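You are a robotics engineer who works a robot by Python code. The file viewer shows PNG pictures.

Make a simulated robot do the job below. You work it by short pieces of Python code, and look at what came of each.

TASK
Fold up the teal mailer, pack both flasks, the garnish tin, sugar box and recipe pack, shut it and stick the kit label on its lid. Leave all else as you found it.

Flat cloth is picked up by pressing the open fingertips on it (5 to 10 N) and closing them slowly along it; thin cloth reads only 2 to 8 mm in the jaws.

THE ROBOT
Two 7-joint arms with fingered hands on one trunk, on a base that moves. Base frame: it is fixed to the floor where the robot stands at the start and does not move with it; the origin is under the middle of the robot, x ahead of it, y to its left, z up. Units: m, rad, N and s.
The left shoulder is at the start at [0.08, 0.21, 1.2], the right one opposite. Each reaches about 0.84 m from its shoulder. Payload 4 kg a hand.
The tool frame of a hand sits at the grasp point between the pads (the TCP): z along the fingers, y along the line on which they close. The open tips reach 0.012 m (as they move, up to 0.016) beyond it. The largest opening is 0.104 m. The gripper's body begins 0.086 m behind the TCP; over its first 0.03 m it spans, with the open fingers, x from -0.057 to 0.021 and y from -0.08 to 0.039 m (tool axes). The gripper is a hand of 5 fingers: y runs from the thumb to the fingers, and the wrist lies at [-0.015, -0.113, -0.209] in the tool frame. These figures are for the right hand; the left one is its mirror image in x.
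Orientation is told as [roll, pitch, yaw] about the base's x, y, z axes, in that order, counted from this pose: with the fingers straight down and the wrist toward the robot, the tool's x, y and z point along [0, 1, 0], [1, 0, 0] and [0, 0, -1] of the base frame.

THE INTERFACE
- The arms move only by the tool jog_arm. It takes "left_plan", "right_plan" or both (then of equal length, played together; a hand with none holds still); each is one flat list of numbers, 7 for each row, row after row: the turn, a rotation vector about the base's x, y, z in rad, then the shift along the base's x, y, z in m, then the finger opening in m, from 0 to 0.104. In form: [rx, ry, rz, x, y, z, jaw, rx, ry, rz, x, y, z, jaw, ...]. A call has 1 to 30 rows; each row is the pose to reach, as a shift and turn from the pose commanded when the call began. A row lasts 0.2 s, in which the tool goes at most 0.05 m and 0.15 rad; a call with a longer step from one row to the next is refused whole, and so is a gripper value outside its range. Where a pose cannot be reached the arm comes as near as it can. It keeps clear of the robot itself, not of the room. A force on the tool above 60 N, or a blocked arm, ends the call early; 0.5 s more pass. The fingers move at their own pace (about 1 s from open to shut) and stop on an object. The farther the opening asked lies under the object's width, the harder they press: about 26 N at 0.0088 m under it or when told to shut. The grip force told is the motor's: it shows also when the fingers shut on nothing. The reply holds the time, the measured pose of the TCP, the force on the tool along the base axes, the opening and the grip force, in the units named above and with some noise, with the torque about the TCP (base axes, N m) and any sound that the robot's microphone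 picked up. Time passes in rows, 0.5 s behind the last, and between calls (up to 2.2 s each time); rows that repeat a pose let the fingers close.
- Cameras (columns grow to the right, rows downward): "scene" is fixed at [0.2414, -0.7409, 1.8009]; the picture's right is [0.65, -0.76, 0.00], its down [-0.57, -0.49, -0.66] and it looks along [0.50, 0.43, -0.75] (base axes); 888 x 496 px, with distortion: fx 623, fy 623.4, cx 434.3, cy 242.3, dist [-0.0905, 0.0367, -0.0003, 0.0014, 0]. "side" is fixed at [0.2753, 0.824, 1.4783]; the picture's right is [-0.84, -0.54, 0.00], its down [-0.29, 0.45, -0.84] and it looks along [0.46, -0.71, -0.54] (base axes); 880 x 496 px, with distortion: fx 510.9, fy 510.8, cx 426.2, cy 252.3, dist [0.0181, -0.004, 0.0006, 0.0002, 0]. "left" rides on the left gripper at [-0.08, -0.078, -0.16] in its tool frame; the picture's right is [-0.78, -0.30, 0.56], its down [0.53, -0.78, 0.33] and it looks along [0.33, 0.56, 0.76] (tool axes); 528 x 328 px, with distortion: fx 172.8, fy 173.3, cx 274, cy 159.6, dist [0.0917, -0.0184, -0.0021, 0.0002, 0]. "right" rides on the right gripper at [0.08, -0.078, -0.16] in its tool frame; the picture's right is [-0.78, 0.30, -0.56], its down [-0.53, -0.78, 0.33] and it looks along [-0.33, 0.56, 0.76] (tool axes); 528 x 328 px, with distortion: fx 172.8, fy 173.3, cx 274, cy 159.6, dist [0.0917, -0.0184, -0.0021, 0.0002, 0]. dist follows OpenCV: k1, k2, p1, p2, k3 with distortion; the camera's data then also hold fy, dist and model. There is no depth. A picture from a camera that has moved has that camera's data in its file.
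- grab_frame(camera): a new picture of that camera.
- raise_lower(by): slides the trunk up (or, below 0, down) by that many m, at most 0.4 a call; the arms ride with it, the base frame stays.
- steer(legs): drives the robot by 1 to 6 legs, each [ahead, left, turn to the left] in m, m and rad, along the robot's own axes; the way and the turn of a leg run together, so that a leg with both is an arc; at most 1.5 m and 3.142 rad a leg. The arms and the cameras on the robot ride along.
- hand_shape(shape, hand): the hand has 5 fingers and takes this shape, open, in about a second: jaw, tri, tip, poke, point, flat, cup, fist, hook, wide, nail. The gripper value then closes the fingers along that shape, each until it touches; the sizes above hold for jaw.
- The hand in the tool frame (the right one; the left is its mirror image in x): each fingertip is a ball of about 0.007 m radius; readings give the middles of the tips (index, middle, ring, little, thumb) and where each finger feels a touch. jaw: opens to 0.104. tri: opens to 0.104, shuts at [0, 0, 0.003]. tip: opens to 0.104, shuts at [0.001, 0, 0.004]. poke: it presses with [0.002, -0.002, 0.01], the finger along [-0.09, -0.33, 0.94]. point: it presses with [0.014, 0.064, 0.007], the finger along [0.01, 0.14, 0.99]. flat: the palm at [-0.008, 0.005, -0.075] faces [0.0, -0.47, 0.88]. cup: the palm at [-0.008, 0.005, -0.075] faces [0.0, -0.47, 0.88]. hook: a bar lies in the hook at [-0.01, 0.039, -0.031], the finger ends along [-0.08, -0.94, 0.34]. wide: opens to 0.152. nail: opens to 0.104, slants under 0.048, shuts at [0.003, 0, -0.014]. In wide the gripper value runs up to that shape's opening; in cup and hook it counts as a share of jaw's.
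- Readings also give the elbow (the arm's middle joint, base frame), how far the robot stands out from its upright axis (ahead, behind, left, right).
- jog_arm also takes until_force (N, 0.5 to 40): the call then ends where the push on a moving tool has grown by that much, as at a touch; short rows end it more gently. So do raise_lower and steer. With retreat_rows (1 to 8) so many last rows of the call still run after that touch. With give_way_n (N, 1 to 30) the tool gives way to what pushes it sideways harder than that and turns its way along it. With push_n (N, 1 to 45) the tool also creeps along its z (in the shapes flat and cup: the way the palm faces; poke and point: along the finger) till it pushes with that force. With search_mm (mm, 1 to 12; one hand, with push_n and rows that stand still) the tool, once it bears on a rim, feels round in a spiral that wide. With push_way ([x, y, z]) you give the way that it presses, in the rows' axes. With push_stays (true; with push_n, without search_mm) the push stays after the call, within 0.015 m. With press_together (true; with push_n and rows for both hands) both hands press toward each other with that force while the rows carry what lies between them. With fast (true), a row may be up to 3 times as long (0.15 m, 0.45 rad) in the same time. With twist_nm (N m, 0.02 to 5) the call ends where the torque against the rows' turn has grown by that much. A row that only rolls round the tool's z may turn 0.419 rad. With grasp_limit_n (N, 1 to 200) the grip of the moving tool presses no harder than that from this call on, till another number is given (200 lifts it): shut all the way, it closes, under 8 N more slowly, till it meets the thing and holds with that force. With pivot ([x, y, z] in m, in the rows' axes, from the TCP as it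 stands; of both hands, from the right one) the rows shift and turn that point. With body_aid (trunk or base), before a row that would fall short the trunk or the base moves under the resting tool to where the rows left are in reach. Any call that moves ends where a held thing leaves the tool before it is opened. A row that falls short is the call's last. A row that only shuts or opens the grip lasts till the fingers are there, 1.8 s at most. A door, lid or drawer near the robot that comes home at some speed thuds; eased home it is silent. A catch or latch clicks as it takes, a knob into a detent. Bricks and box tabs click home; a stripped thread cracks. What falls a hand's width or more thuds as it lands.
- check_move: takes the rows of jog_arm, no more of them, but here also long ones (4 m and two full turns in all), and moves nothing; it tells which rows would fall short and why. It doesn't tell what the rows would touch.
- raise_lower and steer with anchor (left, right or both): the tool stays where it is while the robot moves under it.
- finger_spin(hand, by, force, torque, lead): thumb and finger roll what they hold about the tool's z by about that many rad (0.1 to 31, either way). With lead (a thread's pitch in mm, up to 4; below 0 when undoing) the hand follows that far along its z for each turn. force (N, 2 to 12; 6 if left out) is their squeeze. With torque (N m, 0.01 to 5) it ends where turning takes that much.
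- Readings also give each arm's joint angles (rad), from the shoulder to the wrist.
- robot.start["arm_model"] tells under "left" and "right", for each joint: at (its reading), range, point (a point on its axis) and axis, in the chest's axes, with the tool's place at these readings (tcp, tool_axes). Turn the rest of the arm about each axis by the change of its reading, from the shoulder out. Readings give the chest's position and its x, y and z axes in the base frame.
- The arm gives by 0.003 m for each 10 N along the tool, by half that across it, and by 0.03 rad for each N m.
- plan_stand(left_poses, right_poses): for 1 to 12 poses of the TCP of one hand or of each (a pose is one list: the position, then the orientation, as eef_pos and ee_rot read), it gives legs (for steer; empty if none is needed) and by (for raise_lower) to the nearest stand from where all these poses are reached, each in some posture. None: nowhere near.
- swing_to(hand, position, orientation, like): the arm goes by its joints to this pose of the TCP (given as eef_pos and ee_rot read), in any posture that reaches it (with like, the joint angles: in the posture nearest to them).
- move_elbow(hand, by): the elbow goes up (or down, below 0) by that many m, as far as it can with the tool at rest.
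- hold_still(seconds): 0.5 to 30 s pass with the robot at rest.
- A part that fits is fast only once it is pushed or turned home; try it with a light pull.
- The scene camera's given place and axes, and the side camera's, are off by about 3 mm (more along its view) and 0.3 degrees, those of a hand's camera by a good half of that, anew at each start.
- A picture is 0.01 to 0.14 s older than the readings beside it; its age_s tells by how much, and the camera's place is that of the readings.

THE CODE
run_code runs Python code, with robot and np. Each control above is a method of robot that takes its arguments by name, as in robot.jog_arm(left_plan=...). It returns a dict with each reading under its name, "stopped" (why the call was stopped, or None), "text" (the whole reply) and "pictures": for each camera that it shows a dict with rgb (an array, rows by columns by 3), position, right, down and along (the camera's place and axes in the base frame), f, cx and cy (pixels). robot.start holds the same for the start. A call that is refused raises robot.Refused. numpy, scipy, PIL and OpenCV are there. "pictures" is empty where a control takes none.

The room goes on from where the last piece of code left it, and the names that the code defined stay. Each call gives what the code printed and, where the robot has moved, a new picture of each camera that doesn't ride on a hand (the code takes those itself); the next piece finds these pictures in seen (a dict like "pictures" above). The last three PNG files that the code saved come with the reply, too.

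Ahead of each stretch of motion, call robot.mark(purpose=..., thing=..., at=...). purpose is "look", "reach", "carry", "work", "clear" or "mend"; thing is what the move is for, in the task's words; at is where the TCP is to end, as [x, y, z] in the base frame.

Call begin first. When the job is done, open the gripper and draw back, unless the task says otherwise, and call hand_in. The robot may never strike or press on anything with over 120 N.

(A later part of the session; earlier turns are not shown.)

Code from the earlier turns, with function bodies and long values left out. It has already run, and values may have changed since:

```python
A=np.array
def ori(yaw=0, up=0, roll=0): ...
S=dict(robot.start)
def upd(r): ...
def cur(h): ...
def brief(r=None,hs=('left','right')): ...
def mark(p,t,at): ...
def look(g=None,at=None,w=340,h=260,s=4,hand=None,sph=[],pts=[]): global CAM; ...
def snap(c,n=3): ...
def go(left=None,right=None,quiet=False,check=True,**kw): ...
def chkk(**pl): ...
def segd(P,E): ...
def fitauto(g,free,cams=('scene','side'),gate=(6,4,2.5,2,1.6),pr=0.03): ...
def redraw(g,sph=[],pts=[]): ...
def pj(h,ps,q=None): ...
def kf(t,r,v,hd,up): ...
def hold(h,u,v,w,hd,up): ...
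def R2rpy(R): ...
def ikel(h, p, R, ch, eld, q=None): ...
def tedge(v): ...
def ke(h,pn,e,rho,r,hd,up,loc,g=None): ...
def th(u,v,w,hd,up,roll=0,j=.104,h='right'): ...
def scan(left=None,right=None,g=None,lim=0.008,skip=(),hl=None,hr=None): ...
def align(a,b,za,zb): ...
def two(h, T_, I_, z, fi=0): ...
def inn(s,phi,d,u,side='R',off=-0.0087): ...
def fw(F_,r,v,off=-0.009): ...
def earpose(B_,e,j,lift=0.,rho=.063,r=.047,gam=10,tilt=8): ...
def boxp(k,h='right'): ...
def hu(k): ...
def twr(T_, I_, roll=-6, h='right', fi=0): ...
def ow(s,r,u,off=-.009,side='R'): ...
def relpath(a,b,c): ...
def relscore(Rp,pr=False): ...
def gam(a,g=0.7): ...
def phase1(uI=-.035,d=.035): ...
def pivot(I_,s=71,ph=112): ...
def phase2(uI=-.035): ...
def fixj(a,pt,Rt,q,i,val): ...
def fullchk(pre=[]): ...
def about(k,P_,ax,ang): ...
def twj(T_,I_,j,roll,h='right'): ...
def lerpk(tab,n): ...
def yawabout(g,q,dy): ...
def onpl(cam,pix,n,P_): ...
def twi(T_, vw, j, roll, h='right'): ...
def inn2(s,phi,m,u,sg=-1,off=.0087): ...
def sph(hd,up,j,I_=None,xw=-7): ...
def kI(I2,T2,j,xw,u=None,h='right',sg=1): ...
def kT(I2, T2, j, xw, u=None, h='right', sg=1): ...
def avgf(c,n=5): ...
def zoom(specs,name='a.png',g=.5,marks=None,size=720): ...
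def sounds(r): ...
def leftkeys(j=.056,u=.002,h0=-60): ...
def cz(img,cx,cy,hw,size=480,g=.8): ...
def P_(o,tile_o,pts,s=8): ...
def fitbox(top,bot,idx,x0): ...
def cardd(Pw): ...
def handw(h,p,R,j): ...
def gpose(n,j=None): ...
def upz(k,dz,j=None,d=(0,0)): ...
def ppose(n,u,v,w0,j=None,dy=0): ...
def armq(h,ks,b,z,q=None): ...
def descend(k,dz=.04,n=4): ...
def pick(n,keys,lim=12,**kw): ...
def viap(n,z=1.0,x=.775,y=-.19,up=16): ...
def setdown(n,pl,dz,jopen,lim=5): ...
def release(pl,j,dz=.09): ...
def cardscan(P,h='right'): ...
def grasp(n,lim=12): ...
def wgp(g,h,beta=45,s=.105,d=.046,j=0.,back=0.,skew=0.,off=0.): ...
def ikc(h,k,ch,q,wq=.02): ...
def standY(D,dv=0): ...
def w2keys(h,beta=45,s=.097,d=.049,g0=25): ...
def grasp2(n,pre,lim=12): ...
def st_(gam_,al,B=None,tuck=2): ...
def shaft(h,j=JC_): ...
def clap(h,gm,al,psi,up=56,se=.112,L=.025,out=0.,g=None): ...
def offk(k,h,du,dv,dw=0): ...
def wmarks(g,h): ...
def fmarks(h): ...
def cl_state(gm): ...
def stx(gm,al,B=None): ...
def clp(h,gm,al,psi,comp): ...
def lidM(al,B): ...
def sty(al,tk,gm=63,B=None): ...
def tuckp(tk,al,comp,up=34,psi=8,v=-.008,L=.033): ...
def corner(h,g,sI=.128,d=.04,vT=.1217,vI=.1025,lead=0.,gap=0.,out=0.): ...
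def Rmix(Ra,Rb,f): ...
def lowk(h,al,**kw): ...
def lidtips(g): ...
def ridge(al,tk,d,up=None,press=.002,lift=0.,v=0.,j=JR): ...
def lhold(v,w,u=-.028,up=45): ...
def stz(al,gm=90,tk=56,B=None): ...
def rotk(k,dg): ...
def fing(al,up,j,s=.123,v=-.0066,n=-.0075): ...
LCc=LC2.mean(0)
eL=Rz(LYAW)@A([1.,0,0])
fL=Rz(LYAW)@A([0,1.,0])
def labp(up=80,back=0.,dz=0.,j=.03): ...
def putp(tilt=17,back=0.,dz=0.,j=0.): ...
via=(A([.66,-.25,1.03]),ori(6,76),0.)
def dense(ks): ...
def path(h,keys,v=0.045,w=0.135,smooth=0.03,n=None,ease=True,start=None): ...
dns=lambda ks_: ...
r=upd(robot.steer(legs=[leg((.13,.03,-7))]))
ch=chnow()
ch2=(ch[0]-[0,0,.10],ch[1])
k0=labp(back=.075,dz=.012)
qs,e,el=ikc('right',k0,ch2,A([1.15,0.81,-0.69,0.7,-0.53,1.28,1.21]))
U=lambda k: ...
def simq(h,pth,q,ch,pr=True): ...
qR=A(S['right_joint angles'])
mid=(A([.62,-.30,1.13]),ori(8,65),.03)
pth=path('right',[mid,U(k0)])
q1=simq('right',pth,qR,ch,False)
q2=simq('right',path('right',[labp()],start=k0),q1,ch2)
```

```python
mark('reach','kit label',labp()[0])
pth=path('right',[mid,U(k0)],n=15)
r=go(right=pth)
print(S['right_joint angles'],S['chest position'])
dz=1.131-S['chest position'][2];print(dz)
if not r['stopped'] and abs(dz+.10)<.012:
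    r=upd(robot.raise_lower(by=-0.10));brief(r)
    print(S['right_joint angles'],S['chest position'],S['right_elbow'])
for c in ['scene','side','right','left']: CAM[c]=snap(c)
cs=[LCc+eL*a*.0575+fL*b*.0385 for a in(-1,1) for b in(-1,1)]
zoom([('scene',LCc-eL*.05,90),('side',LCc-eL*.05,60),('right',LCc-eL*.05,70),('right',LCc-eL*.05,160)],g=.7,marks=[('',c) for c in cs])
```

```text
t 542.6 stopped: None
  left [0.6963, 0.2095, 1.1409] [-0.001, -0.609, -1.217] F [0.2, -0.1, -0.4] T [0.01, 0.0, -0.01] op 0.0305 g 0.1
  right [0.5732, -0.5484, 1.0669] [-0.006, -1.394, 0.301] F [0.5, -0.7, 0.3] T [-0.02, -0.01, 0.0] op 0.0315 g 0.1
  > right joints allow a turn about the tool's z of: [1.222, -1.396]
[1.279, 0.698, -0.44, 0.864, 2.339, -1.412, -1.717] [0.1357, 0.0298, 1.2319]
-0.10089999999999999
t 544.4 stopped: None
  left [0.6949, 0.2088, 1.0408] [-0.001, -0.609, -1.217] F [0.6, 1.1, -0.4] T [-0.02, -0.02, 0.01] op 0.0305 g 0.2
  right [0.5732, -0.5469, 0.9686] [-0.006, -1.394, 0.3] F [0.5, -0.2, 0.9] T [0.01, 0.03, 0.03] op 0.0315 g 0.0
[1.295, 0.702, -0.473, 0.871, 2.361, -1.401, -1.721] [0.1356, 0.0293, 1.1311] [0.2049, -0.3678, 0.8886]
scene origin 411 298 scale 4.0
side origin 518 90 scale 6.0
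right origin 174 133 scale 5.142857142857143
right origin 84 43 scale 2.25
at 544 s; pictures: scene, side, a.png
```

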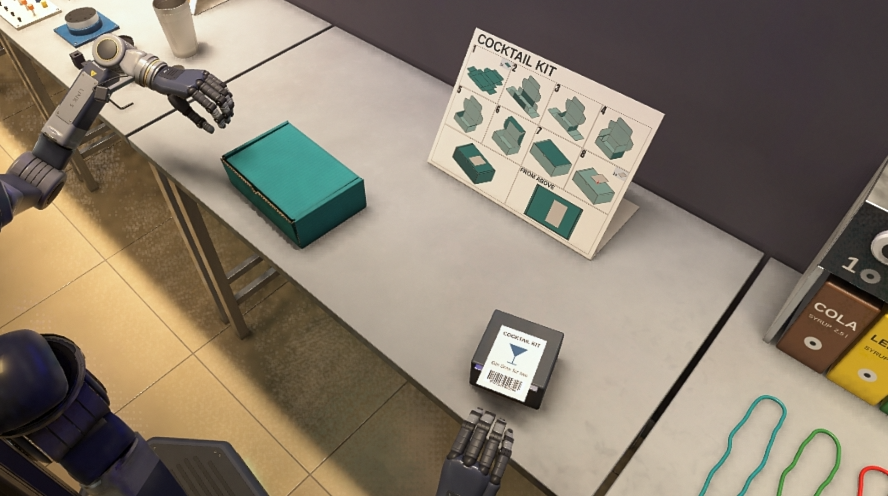

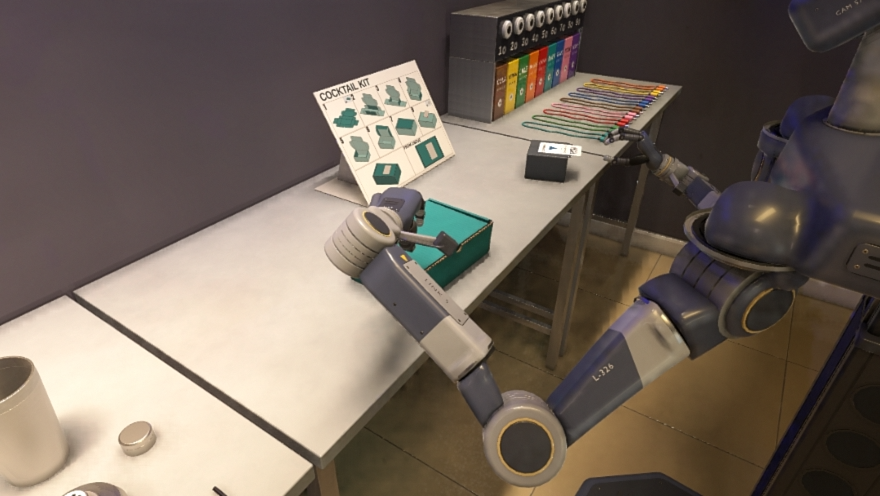

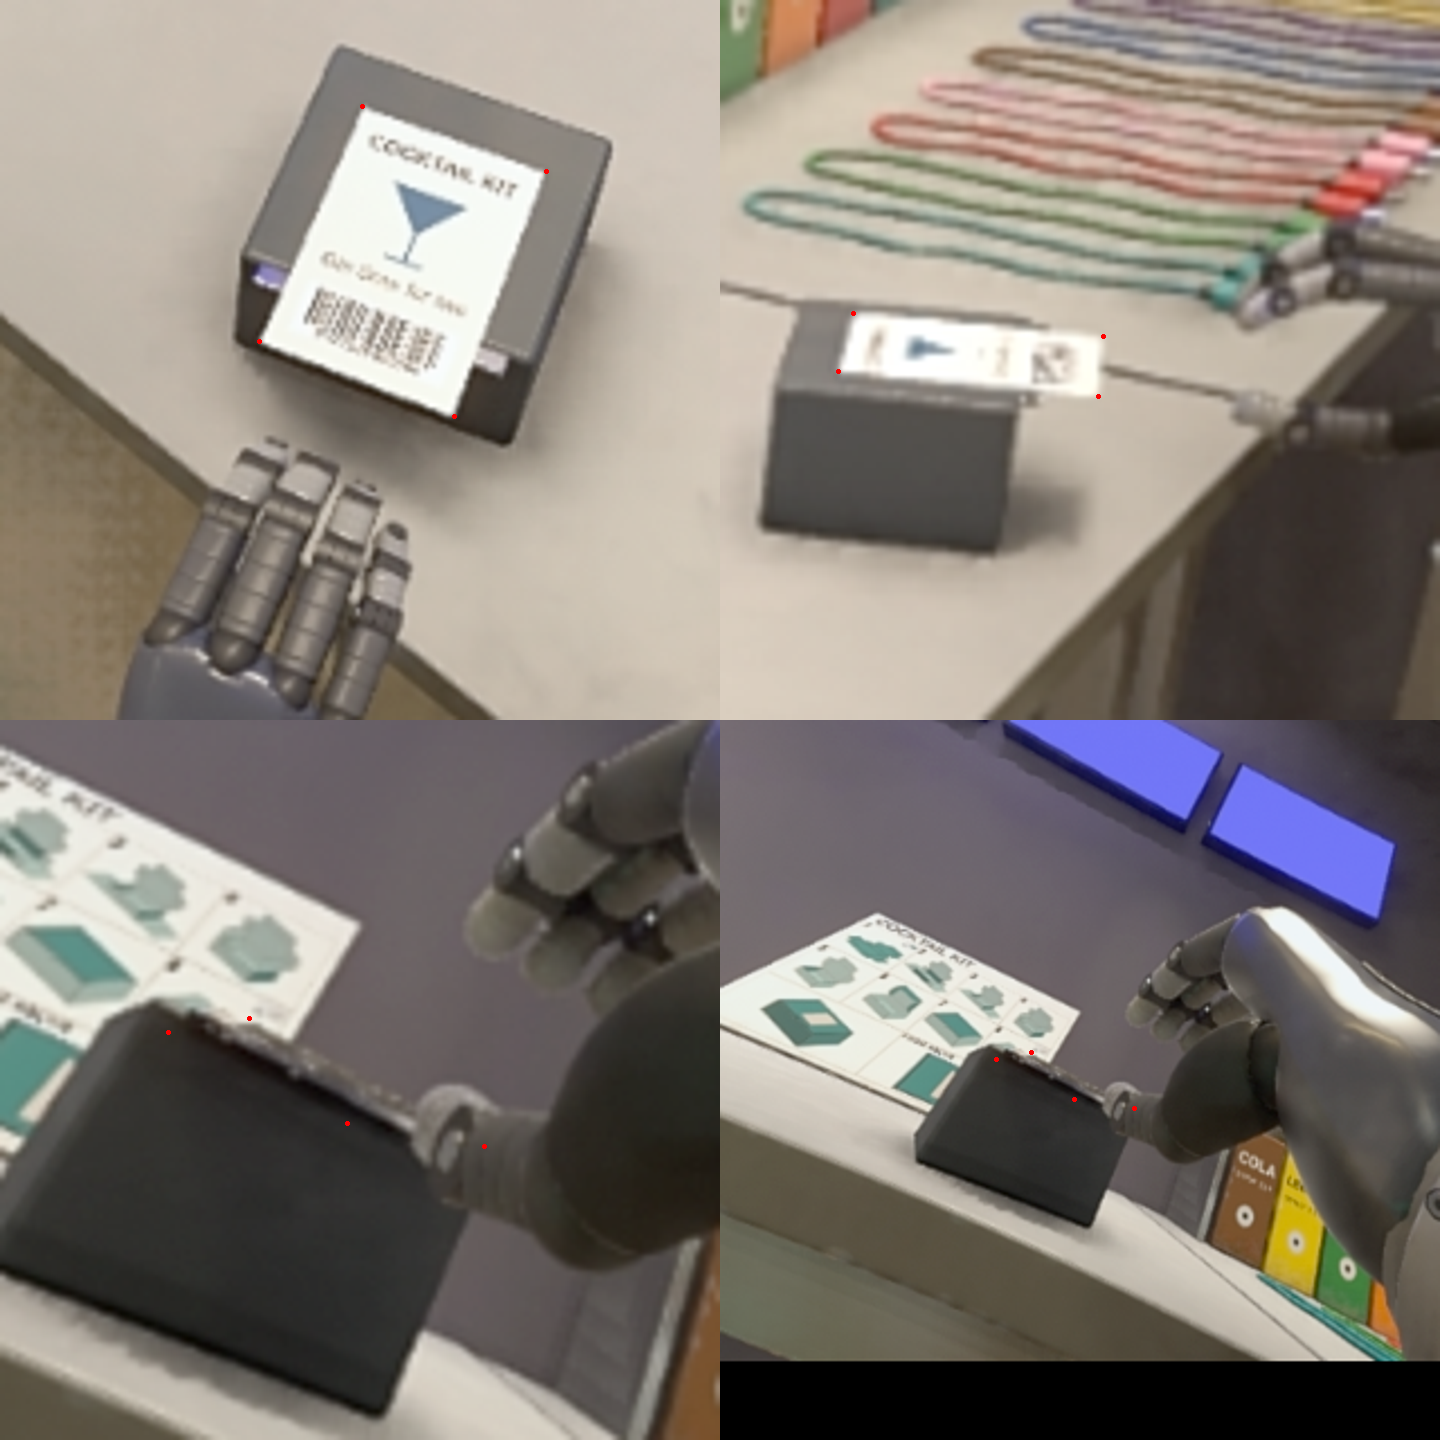

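```python
mark('reach','kit label',labp()[0])
kg=labp(dz=-.0006,j=.024)
pth=path('right',[labp(back=.03,dz=0),kg],n=6)+[kg]
r=go(right=pth,grasp_limit_n=12)
print(S['right_fingertips'],S.get('right_touch'))
for c in ['scene','side','right']: CAM[c]=snap(c)
zoom([('scene',LCc-eL*.05,60),('side',LCc-eL*.05,36),('right',LCc-eL*.05,50),('right',LCc-eL*.05,120)],g=.6,marks=[('',c) for c in cs])
```

```text
t 546.0 stopped: None
  left [0.6954, 0.2078, 1.042] [-0.001, -0.609, -1.217] F [-0.5, 0.8, -0.2] T [0.03, -0.01, 0.0] op 0.0305 g 0.1
  right [0.6463, -0.5255, 0.9551] [0.024, -1.404, 0.273] F [-0.2, -0.5, 0.1] T [0.03, -0.01, 0.01] op 0.0255 g 0.1
  > right joints allow a turn about the tool's z of: [1.047, -0.873]
[[0.0054, 0.0193, 0.0038], [-0.0105, 0.0187, 0.0037], [-0.0276, 0.0201, 0.0002], [-0.0418, 0.0218, -0.0116], [0.0001, -0.0191, 0.0017]] [None, [-0.0102, 0.0406, 0.0112], None, None, None]
scene origin 441 328 scale 6.0
side origin 542 114 scale 10.0
right origin 223 141 scale 7.2
right origin 153 71 scale 3.0
at 546 s; pictures: scene, side, a.png
```

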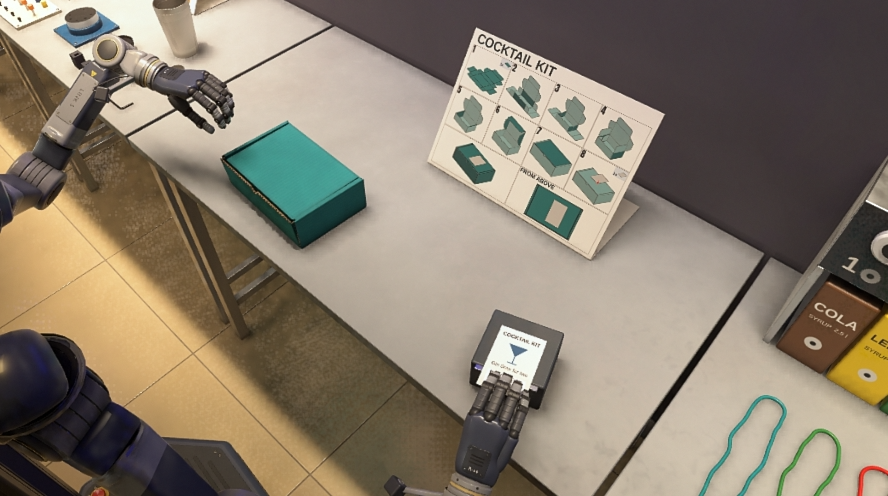

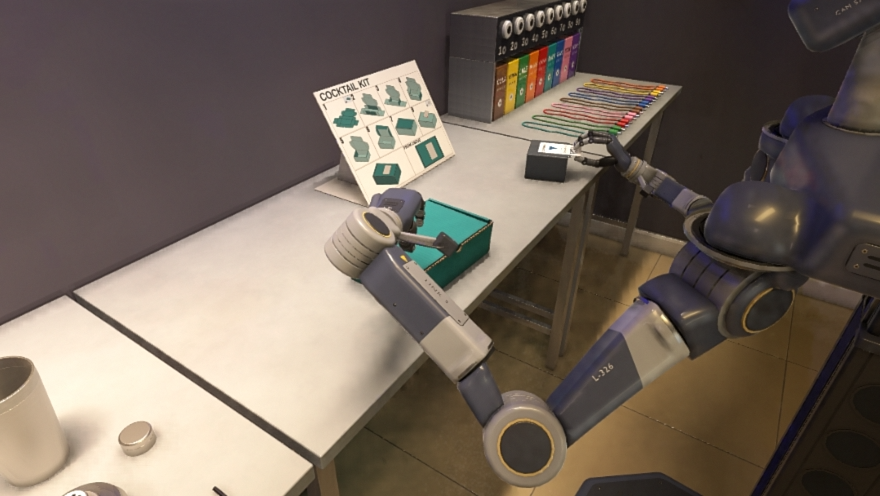

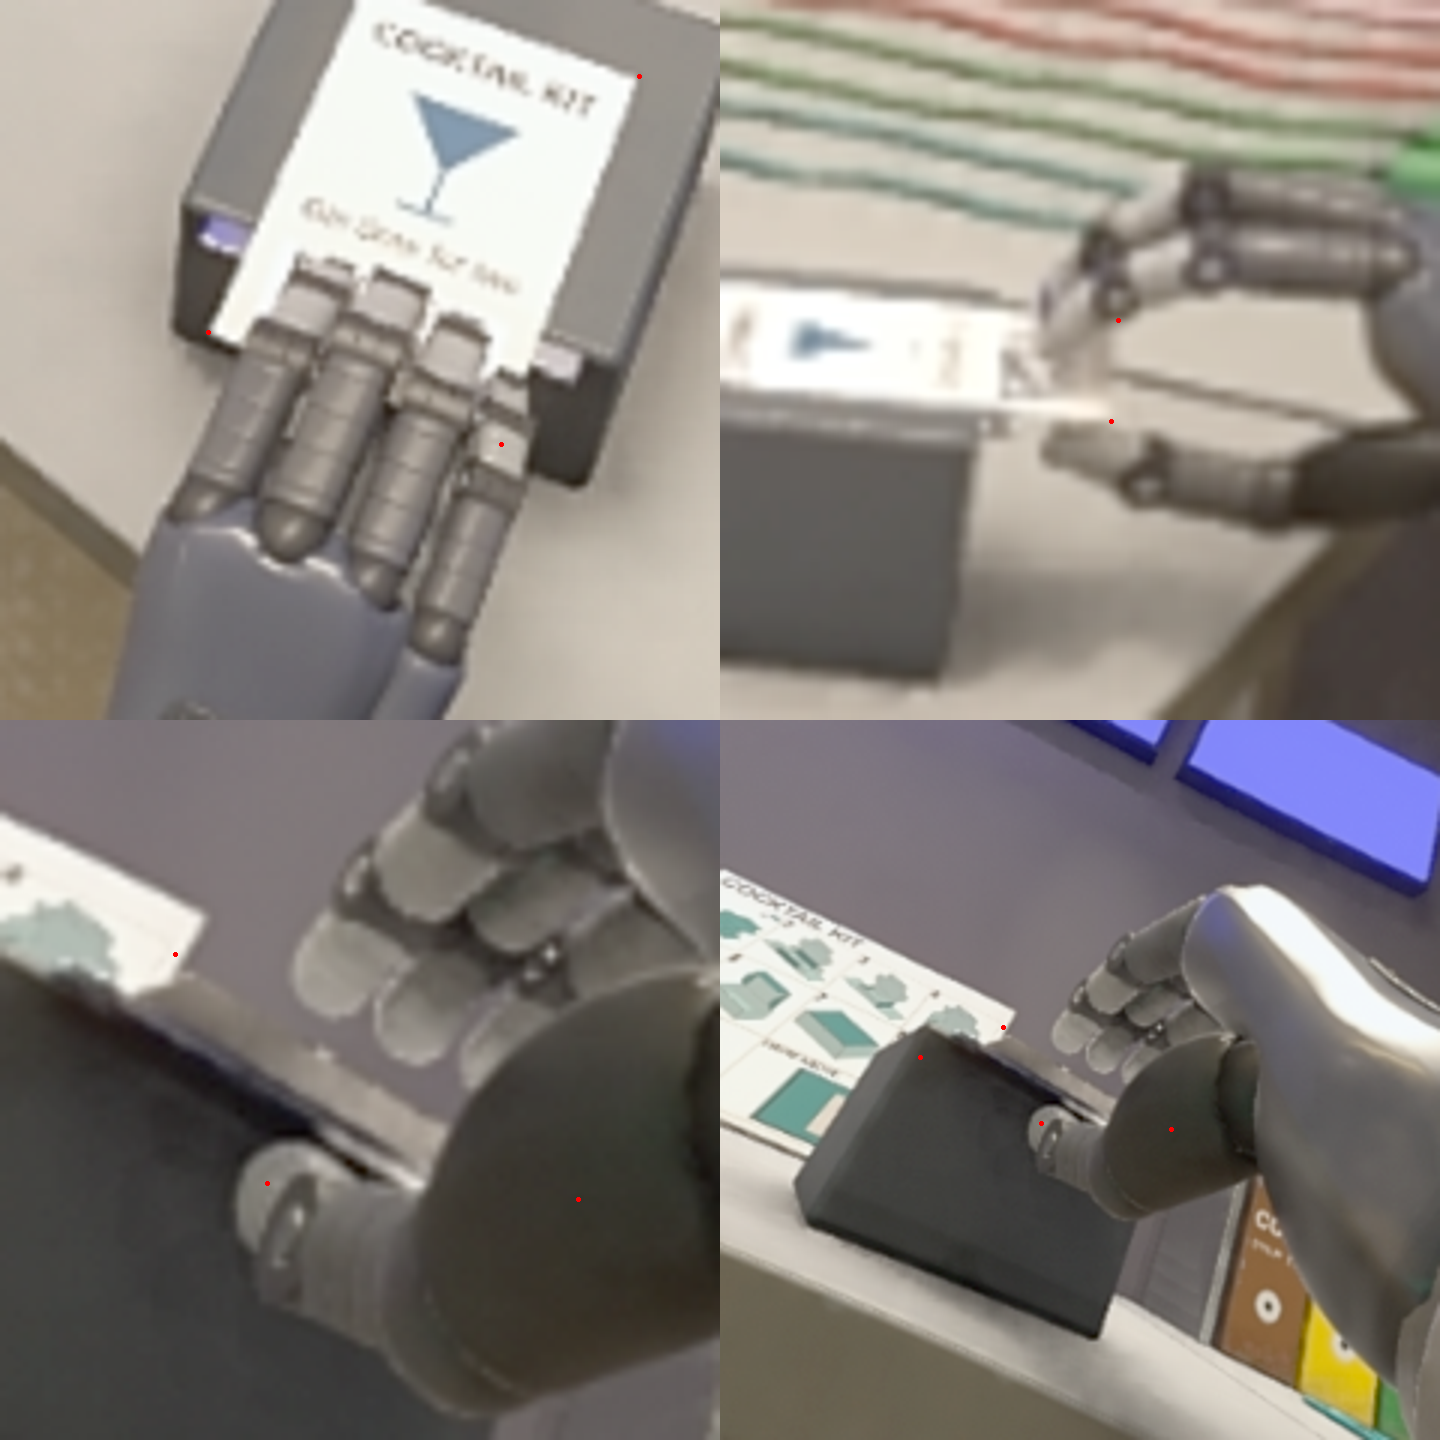

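```python
mark('reach','kit label',labp()[0])
S.pop('right_touch',None);S.pop('left_touch',None)
kc=labp(dz=-.0012,j=0.)
r=go(right=[kc]*4,grasp_limit_n=12)
print(r['text'])
for c in ['scene','side','right']: CAM[c]=snap(c)
zoom([('scene',LCc-eL*.02,60),('side',LCc-eL*.02,36),('right',LCc-eL*.05,50),('right',LCc-eL*.05,120)],g=.6,marks=[('',c) for c in cs])
```

```text
t 547.3 stopped: None
  left [0.6951, 0.2082, 1.0421] [-0.001, -0.609, -1.217] F [-0.1, 0.4, 0.7] T [0.01, -0.03, 0.02] op 0.0305 g 0.0
  right [0.6433, -0.5257, 0.9551] [-0.003, -1.398, 0.302] F [-1.0, -0.4, 2.5] T [-0.01, -0.01, 0.0] op 0.0003 g 0.0
  > left_mean force: [-0.02, 0.08, -0.06]
  > right_mean force: [-0.02, -0.11, 0.68]
  > right_touch: [[0.0054, 0.0008, 0.0065], [-0.0111, 0.0016, 0.0052], -, -, -]
  > right joints allow a turn about the tool's z of: [1.047, -0.873]
time_s: 547.3
left_eef_pos: [0.6951, 0.2082, 1.0421]
left_ee_rot: [-0.001, -0.609, -1.217]
left_contact_force: [-0.1, 0.4, 0.7]
left_mean force: [-0.02, 0.08, -0.06]
left_wrist_torque: [0.01, -0.03, 0.02]
left_opening: 0.0305
left_grasp_force: 0.0
left_shape: jaw
left_fingertips: [[-0.0048, 0.0216, 0.004], [0.0102, 0.0219, 0.0042], [0.0266, 0.0224, 0.0003], [0.0437, 0.0249, -0.0116], [0.0007, -0.0231, 0.0028]]
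left_joint angles: [1.0, 1.07, -0.742, 1.375, -1.262, 1.44, 2.234]
left_elbow: [0.3882, 0.433, 0.9742]
right_eef_pos: [0.6433, -0.5257, 0.9551]
right_ee_rot: [-0.003, -1.398, 0.302]
right_contact_force: [-1.0, -0.4, 2.5]
right_mean force: [-0.02, -0.11, 0.68]
right_wrist_torque: [-0.01, -0.01, 0.0]
right_opening: 0.0003
right_grasp_force: 0.0
right_shape: jaw
right_fingertips: [[0.0063, 0.0079, 0.0045], [-0.0109, 0.007, 0.0054], [-0.0277, 0.0074, 0.0016], [-0.0433, 0.0061, -0.0129], [0.0001, -0.0091, 0.0032]]
right_touch: [[0.0054, 0.0008, 0.0065], [-0.0111, 0.0016, 0.0052], -, -, -]
right_joint angles: [1.096, 0.742, -0.428, 0.749, 2.386, -1.325, -1.847]
right_elbow: [0.2457, -0.3693, 0.8972]
right joints allow a turn about the tool's z of: [1.047, -0.873]
trunk travel left (down, up): [-0.506, 0.334]
robot x, y, heading: [0.1328, 0.0303, -0.119]
stands out: [0.597, 0.27, 0.499, 0.652]
chest position: [0.1356, 0.0297, 1.1312]
chest axes: [[0.993, -0.1184, -0.002], [0.1184, 0.993, 0.0], [0.002, -0.0002, 1.0]]
scene origin 447 311 scale 6.0
side origin 530 113 scale 10.0
right origin 223 142 scale 7.2
right origin 153 72 scale 3.0
at 547 s; pictures: scene, side, a.png
```

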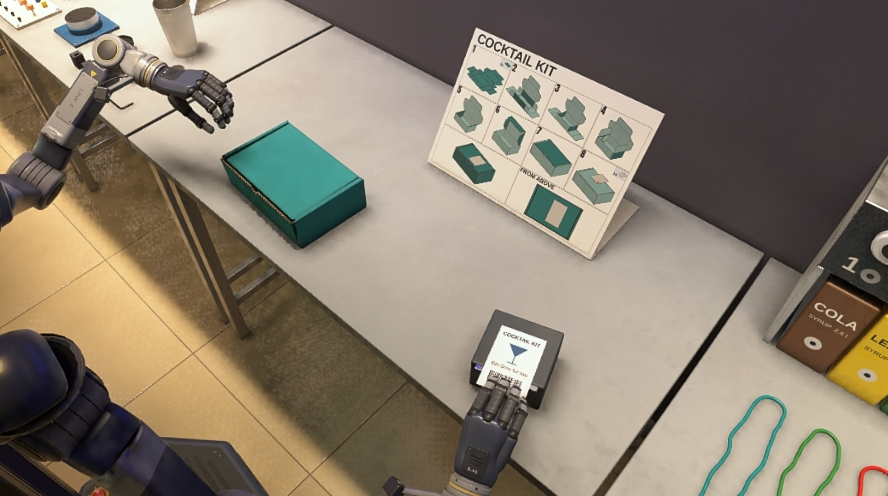

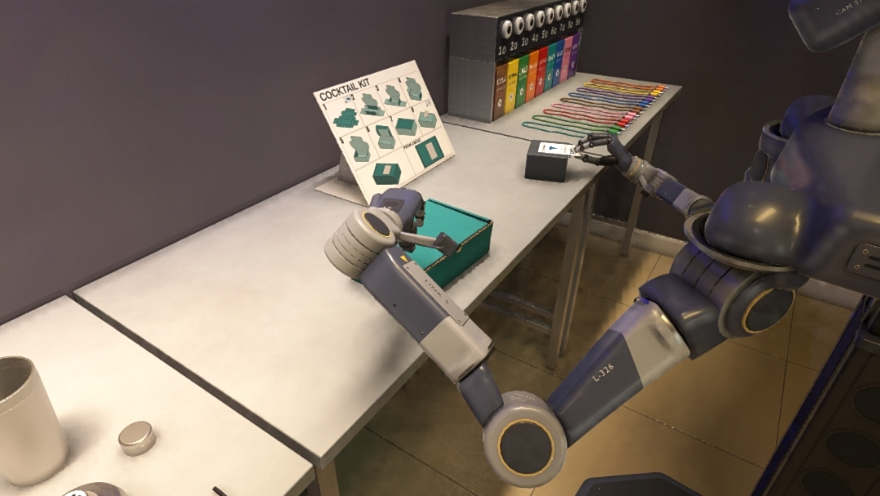

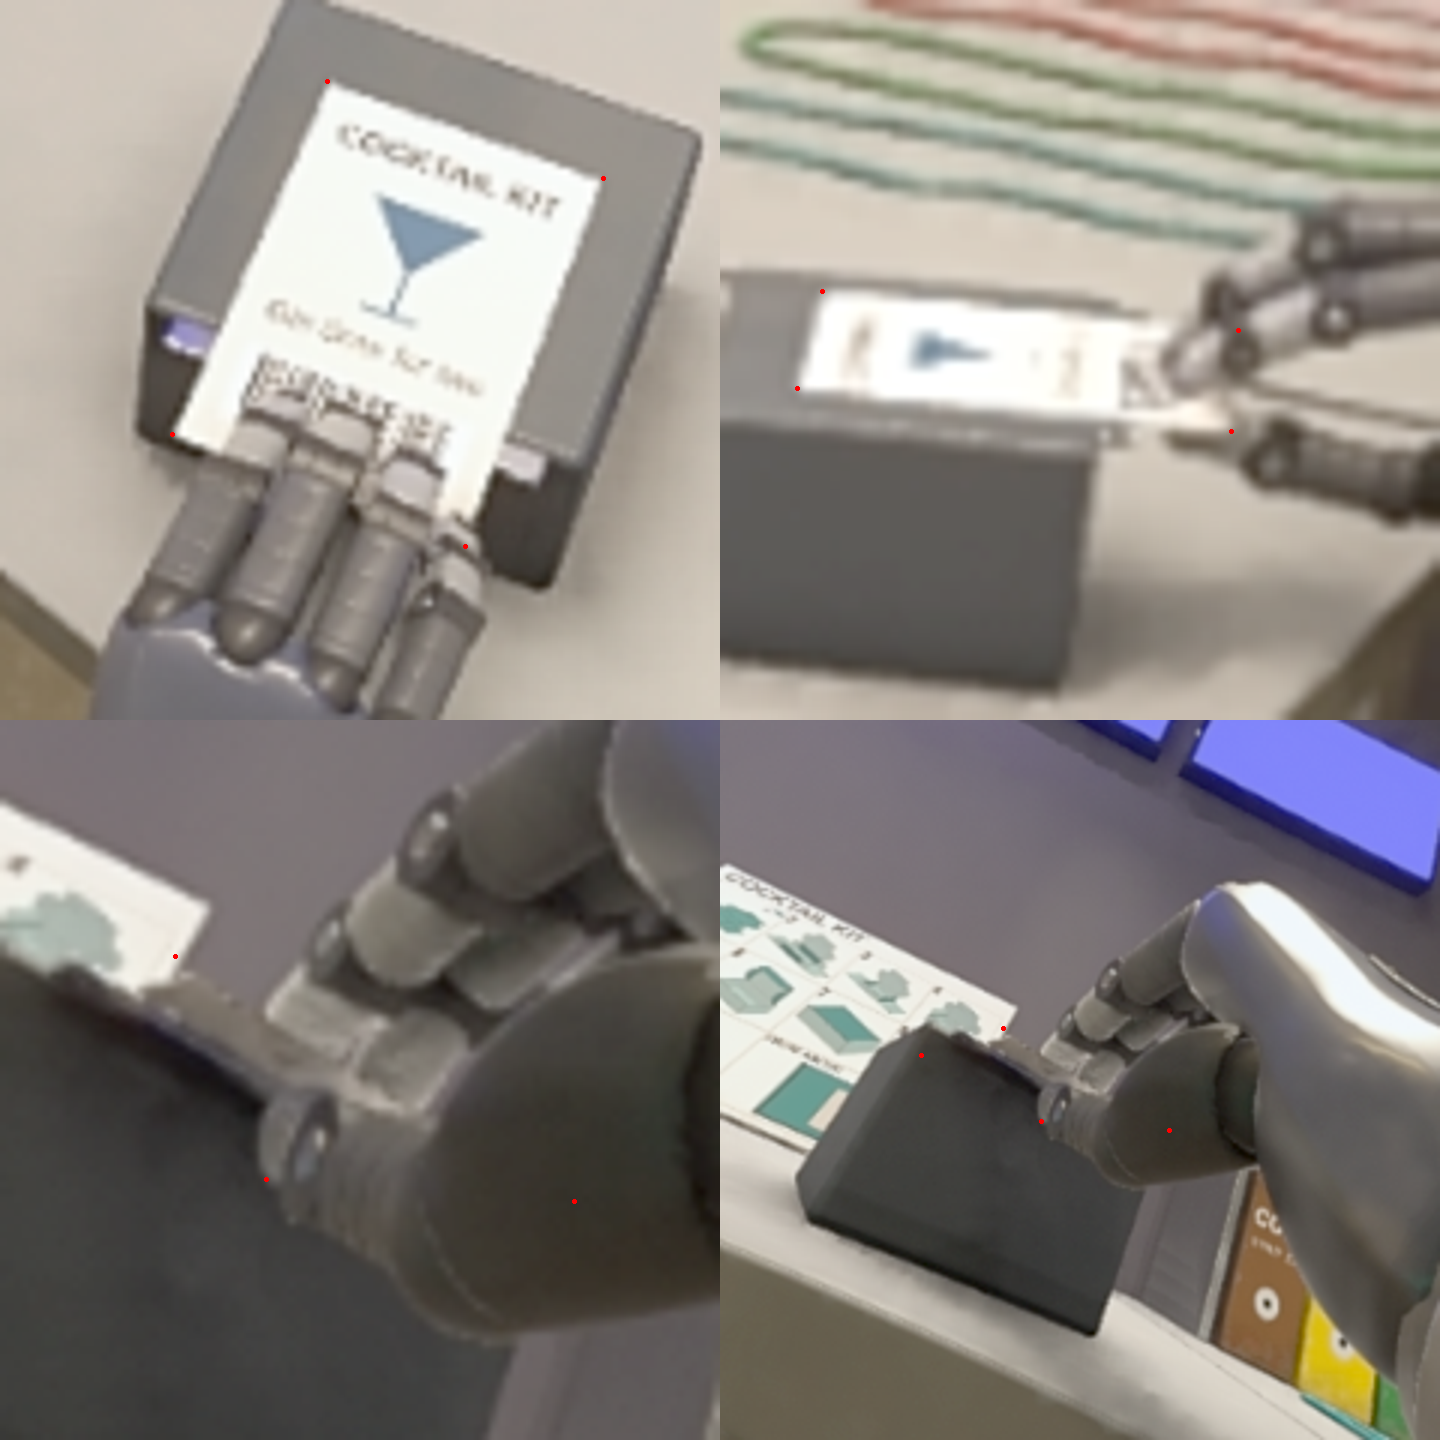

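```python
r=go(right=[kc]*3,grasp_limit_n=12)
print(S['right_fingertips'],S['right_opening'],S['right_grasp_force'])
```

```text
t 548.0 stopped: None
  left [0.6951, 0.2081, 1.042] [-0.001, -0.609, -1.217] F [-0.2, -0.3, 0.6] T [-0.02, 0.01, 0.02] op 0.0305 g 0.1
  right [0.6453, -0.5255, 0.9547] [-0.003, -1.398, 0.301] F [-1.4, 0.0, 2.1] T [-0.03, -0.02, 0.0] op 0.0 g 11.8
  > left_mean force: [0.13, -0.34, 0.11]
  > right_mean force: [-1.55, -0.13, 2.64]
  > right_touch: [[0.0064, 0.0008, 0.0051], [-0.0109, 0.0006, 0.0041], [-0.0279, 0.0002, 0.0018], [-0.0433, -0.0009, -0.0084], [0.0, -0.0002, 0.0013]]
  > right joints allow a turn about the tool's z of: [1.047, -0.873]
[[0.0069, 0.006, 0.0044], [-0.0111, 0.0058, 0.0037], [-0.0274, 0.0059, 0.0001], [-0.0431, 0.0016, -0.0122], [0.001, -0.0057, 0.0029]] 0.0 11.8
at 548 s; pictures: scene, side
```

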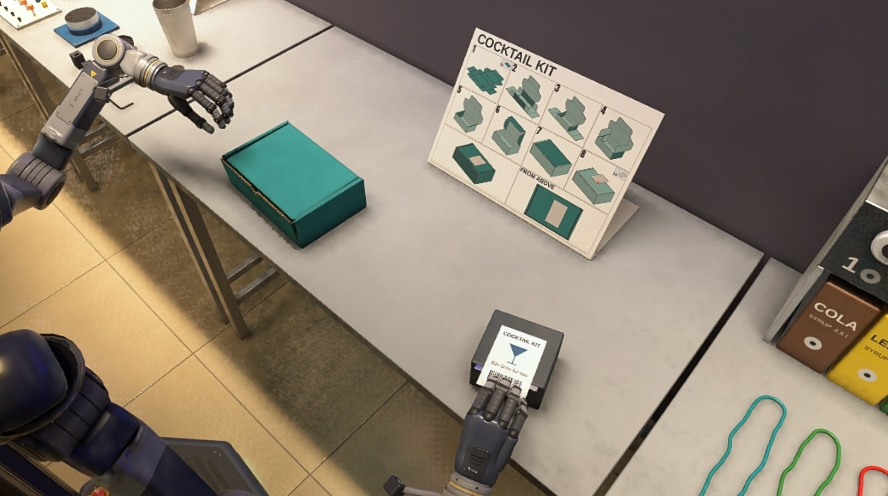

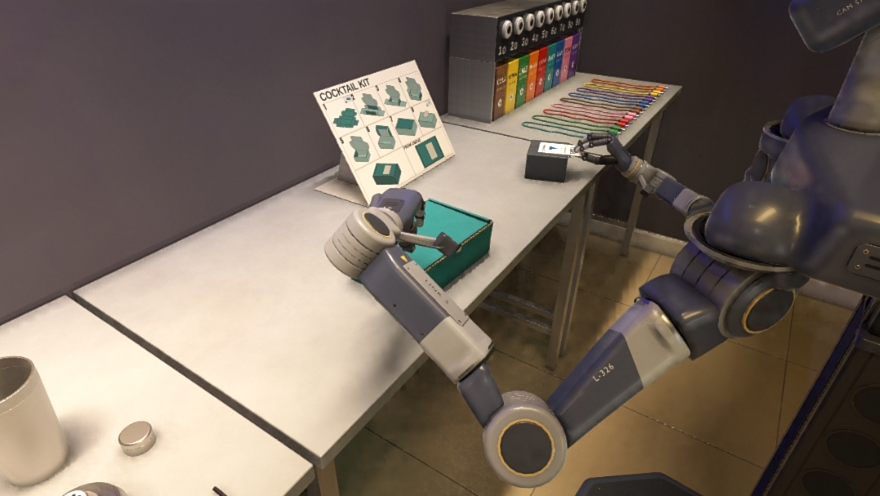

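```python
mark('carry','kit label',putp()[0])
pth=path('right',[labp(dz=.028,back=.010,j=0.)],n=6,start=kc)
r=go(right=pth,until_force=8)
print(S['right_fingertips'],S['right_opening'],S['right_grasp_force'])
for c in ['scene','side','right']: CAM[c]=snap(c)
zoom([('scene',LCc-eL*.02,60),('side',LCc-eL*.02,36),('right',LCc-eL*.05,60),('right',LCc-eL*.05,120)],g=.6,marks=[('',c) for c in cs])
```

```text
t 549.9 stopped: None
  left [0.6955, 0.2078, 1.0419] [-0.001, -0.609, -1.217] F [-0.2, -0.7, -1.1] T [0.01, -0.01, -0.02] op 0.0305 g 0.1
  right [0.6365, -0.5282, 0.9817] [-0.023, -1.387, 0.309] F [0.2, 0.2, -0.2] T [-0.01, -0.04, -0.05] op 0.0 g 11.9
  > right_touch: [[0.0059, 0.001, 0.0044], [-0.011, 0.0012, 0.0029], -, -, [0.0, -0.0001, 0.0036]]
  > right joints allow a turn about the tool's z of: [1.047, -1.222]
[[0.0075, 0.004, 0.0039], [-0.0111, 0.0058, 0.0037], [-0.0273, 0.0053, 0.0001], [-0.0431, 0.0016, -0.0122], [0.0001, -0.0049, 0.0018]] 0.0 11.9
scene origin 447 311 scale 6.0
side origin 530 113 scale 10.0
right origin 198 156 scale 6.0
right origin 138 96 scale 3.0
at 550 s; pictures: scene, side, a.png
```

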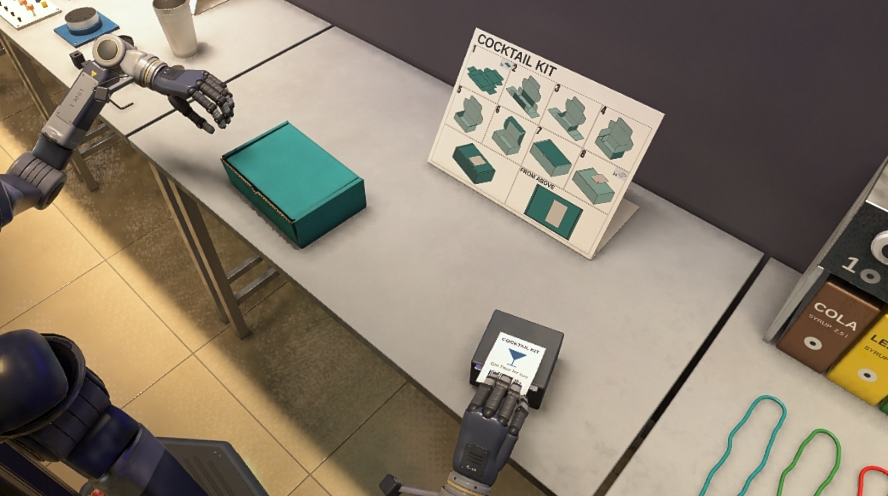

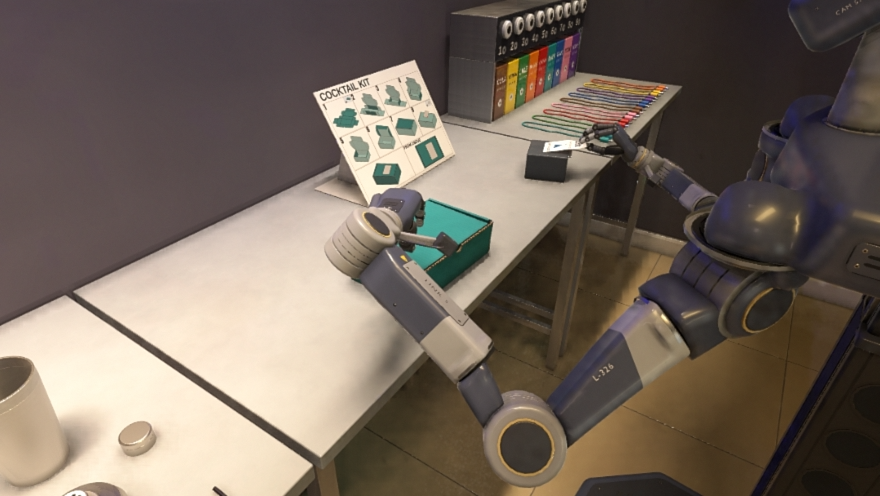

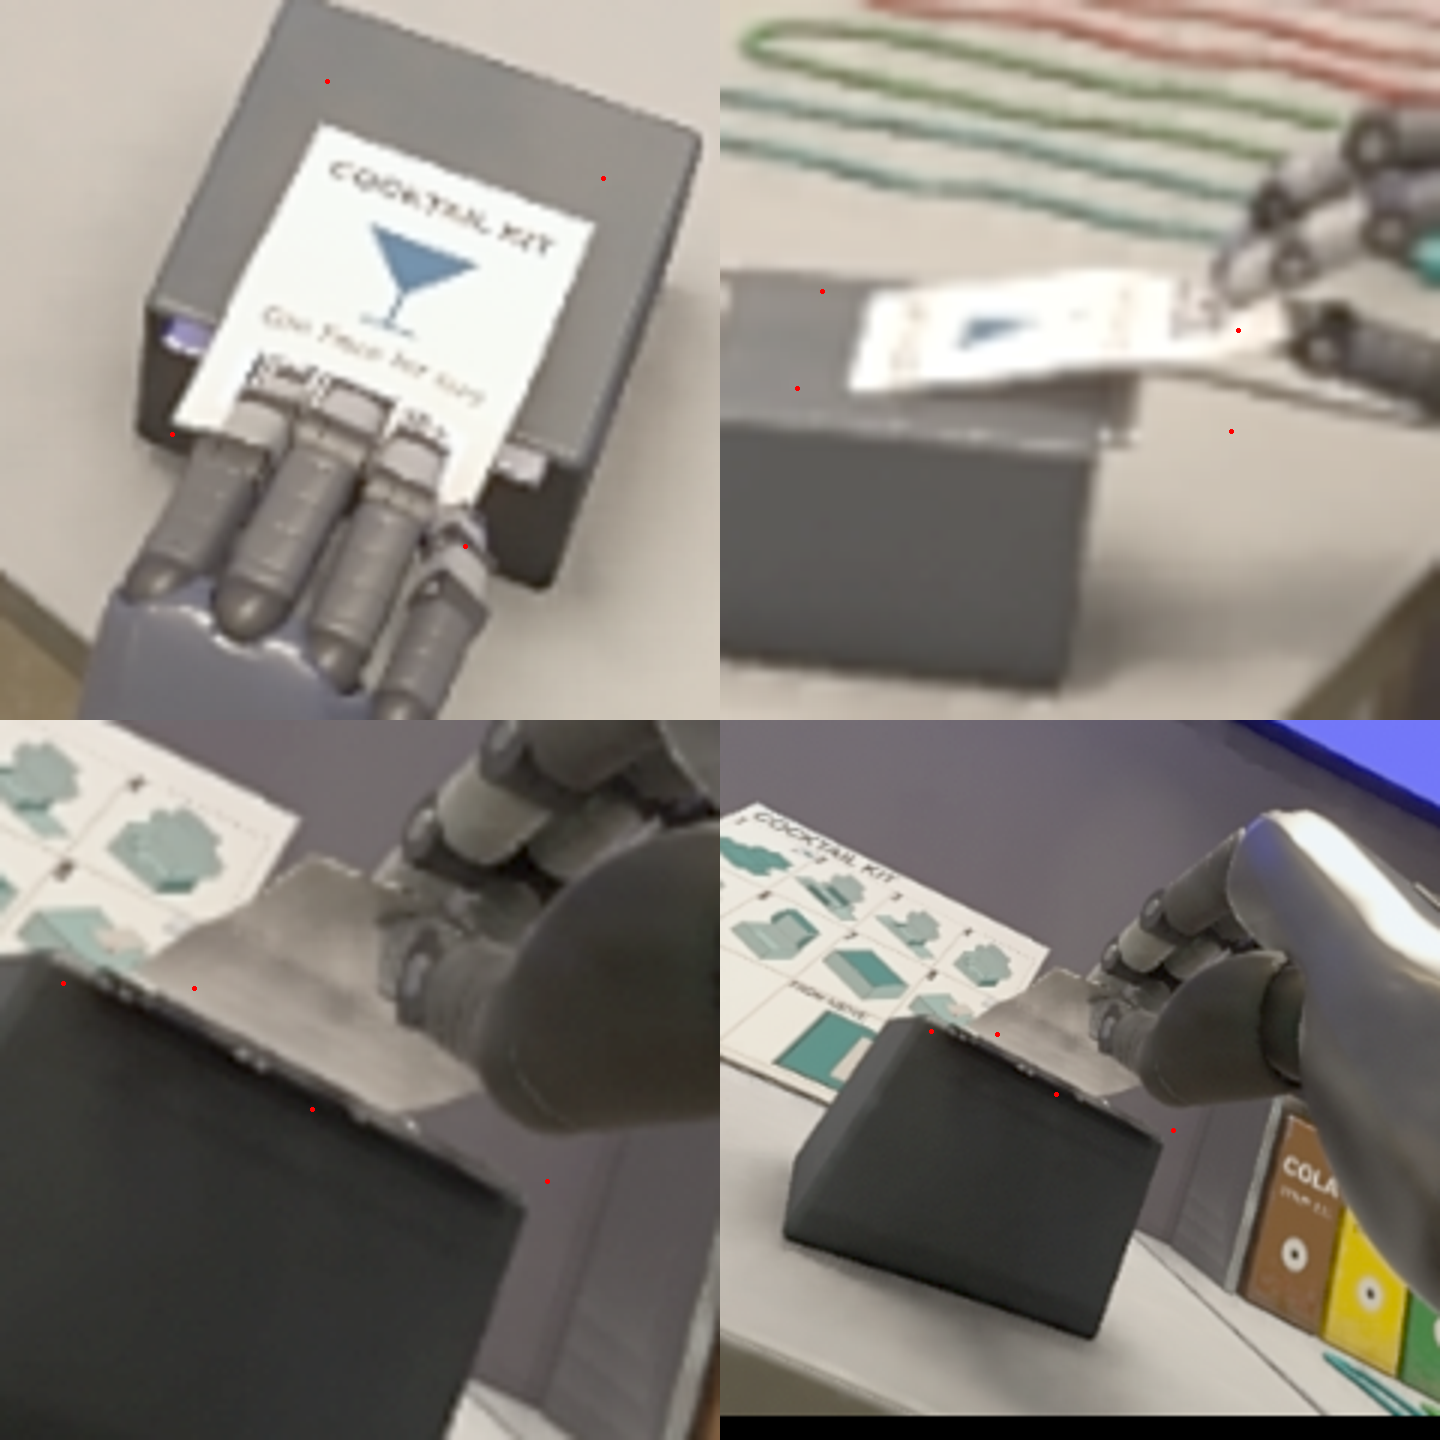

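```python
k1=labp(dz=.085,back=.014,j=0.)
k2=(A([.628,-.44,1.06]),ori(13,78),0.)
pth=path('right',[k1,k2],v=.035,smooth=.05)
r=go(right=pth)
print(S['right_fingertips'],S['right_opening'],S['right_grasp_force'])
for c in ['scene','side','right','left']: CAM[c]=snap(c)
p,R=cur('right');Xc=p+R[:,2]*.04
zoom([('scene',Xc,60),('side',Xc,40),('right',Xc,70),('left',Xc,30)],g=.6)
```

```text
t 551.6 stopped: None
  left [0.6955, 0.2081, 1.0418] [-0.003, -0.609, -1.217] F [-0.4, -0.3, -0.4] T [0.02, -0.01, -0.02] op 0.0305 g 0.0
  right [0.6277, -0.4397, 1.0614] [0.008, -1.361, 0.226] F [-0.2, 0.2, 0.0] T [-0.02, 0.01, 0.0] op 0.0 g 12.1
  > right_touch: [[0.0066, 0.0009, 0.0041], [-0.0107, 0.0007, 0.003], -, -, [0.0, 0.0, 0.0031]]
  > right joints allow a turn about the tool's z of: [0.524, -2.269]
[[0.0075, 0.004, 0.0039], [-0.0111, 0.0058, 0.0037], [-0.0273, 0.0053, 0.0001], [-0.0431, 0.0016, -0.0122], [0.0001, -0.0049, 0.0018]] 0.0 12.1
scene origin 400 246 scale 6.0
side origin 523 84 scale 9.0
right origin 182 127 scale 5.142857142857143
left origin 310 24 scale 12.0
at 552 s; pictures: scene, side, a.png
```

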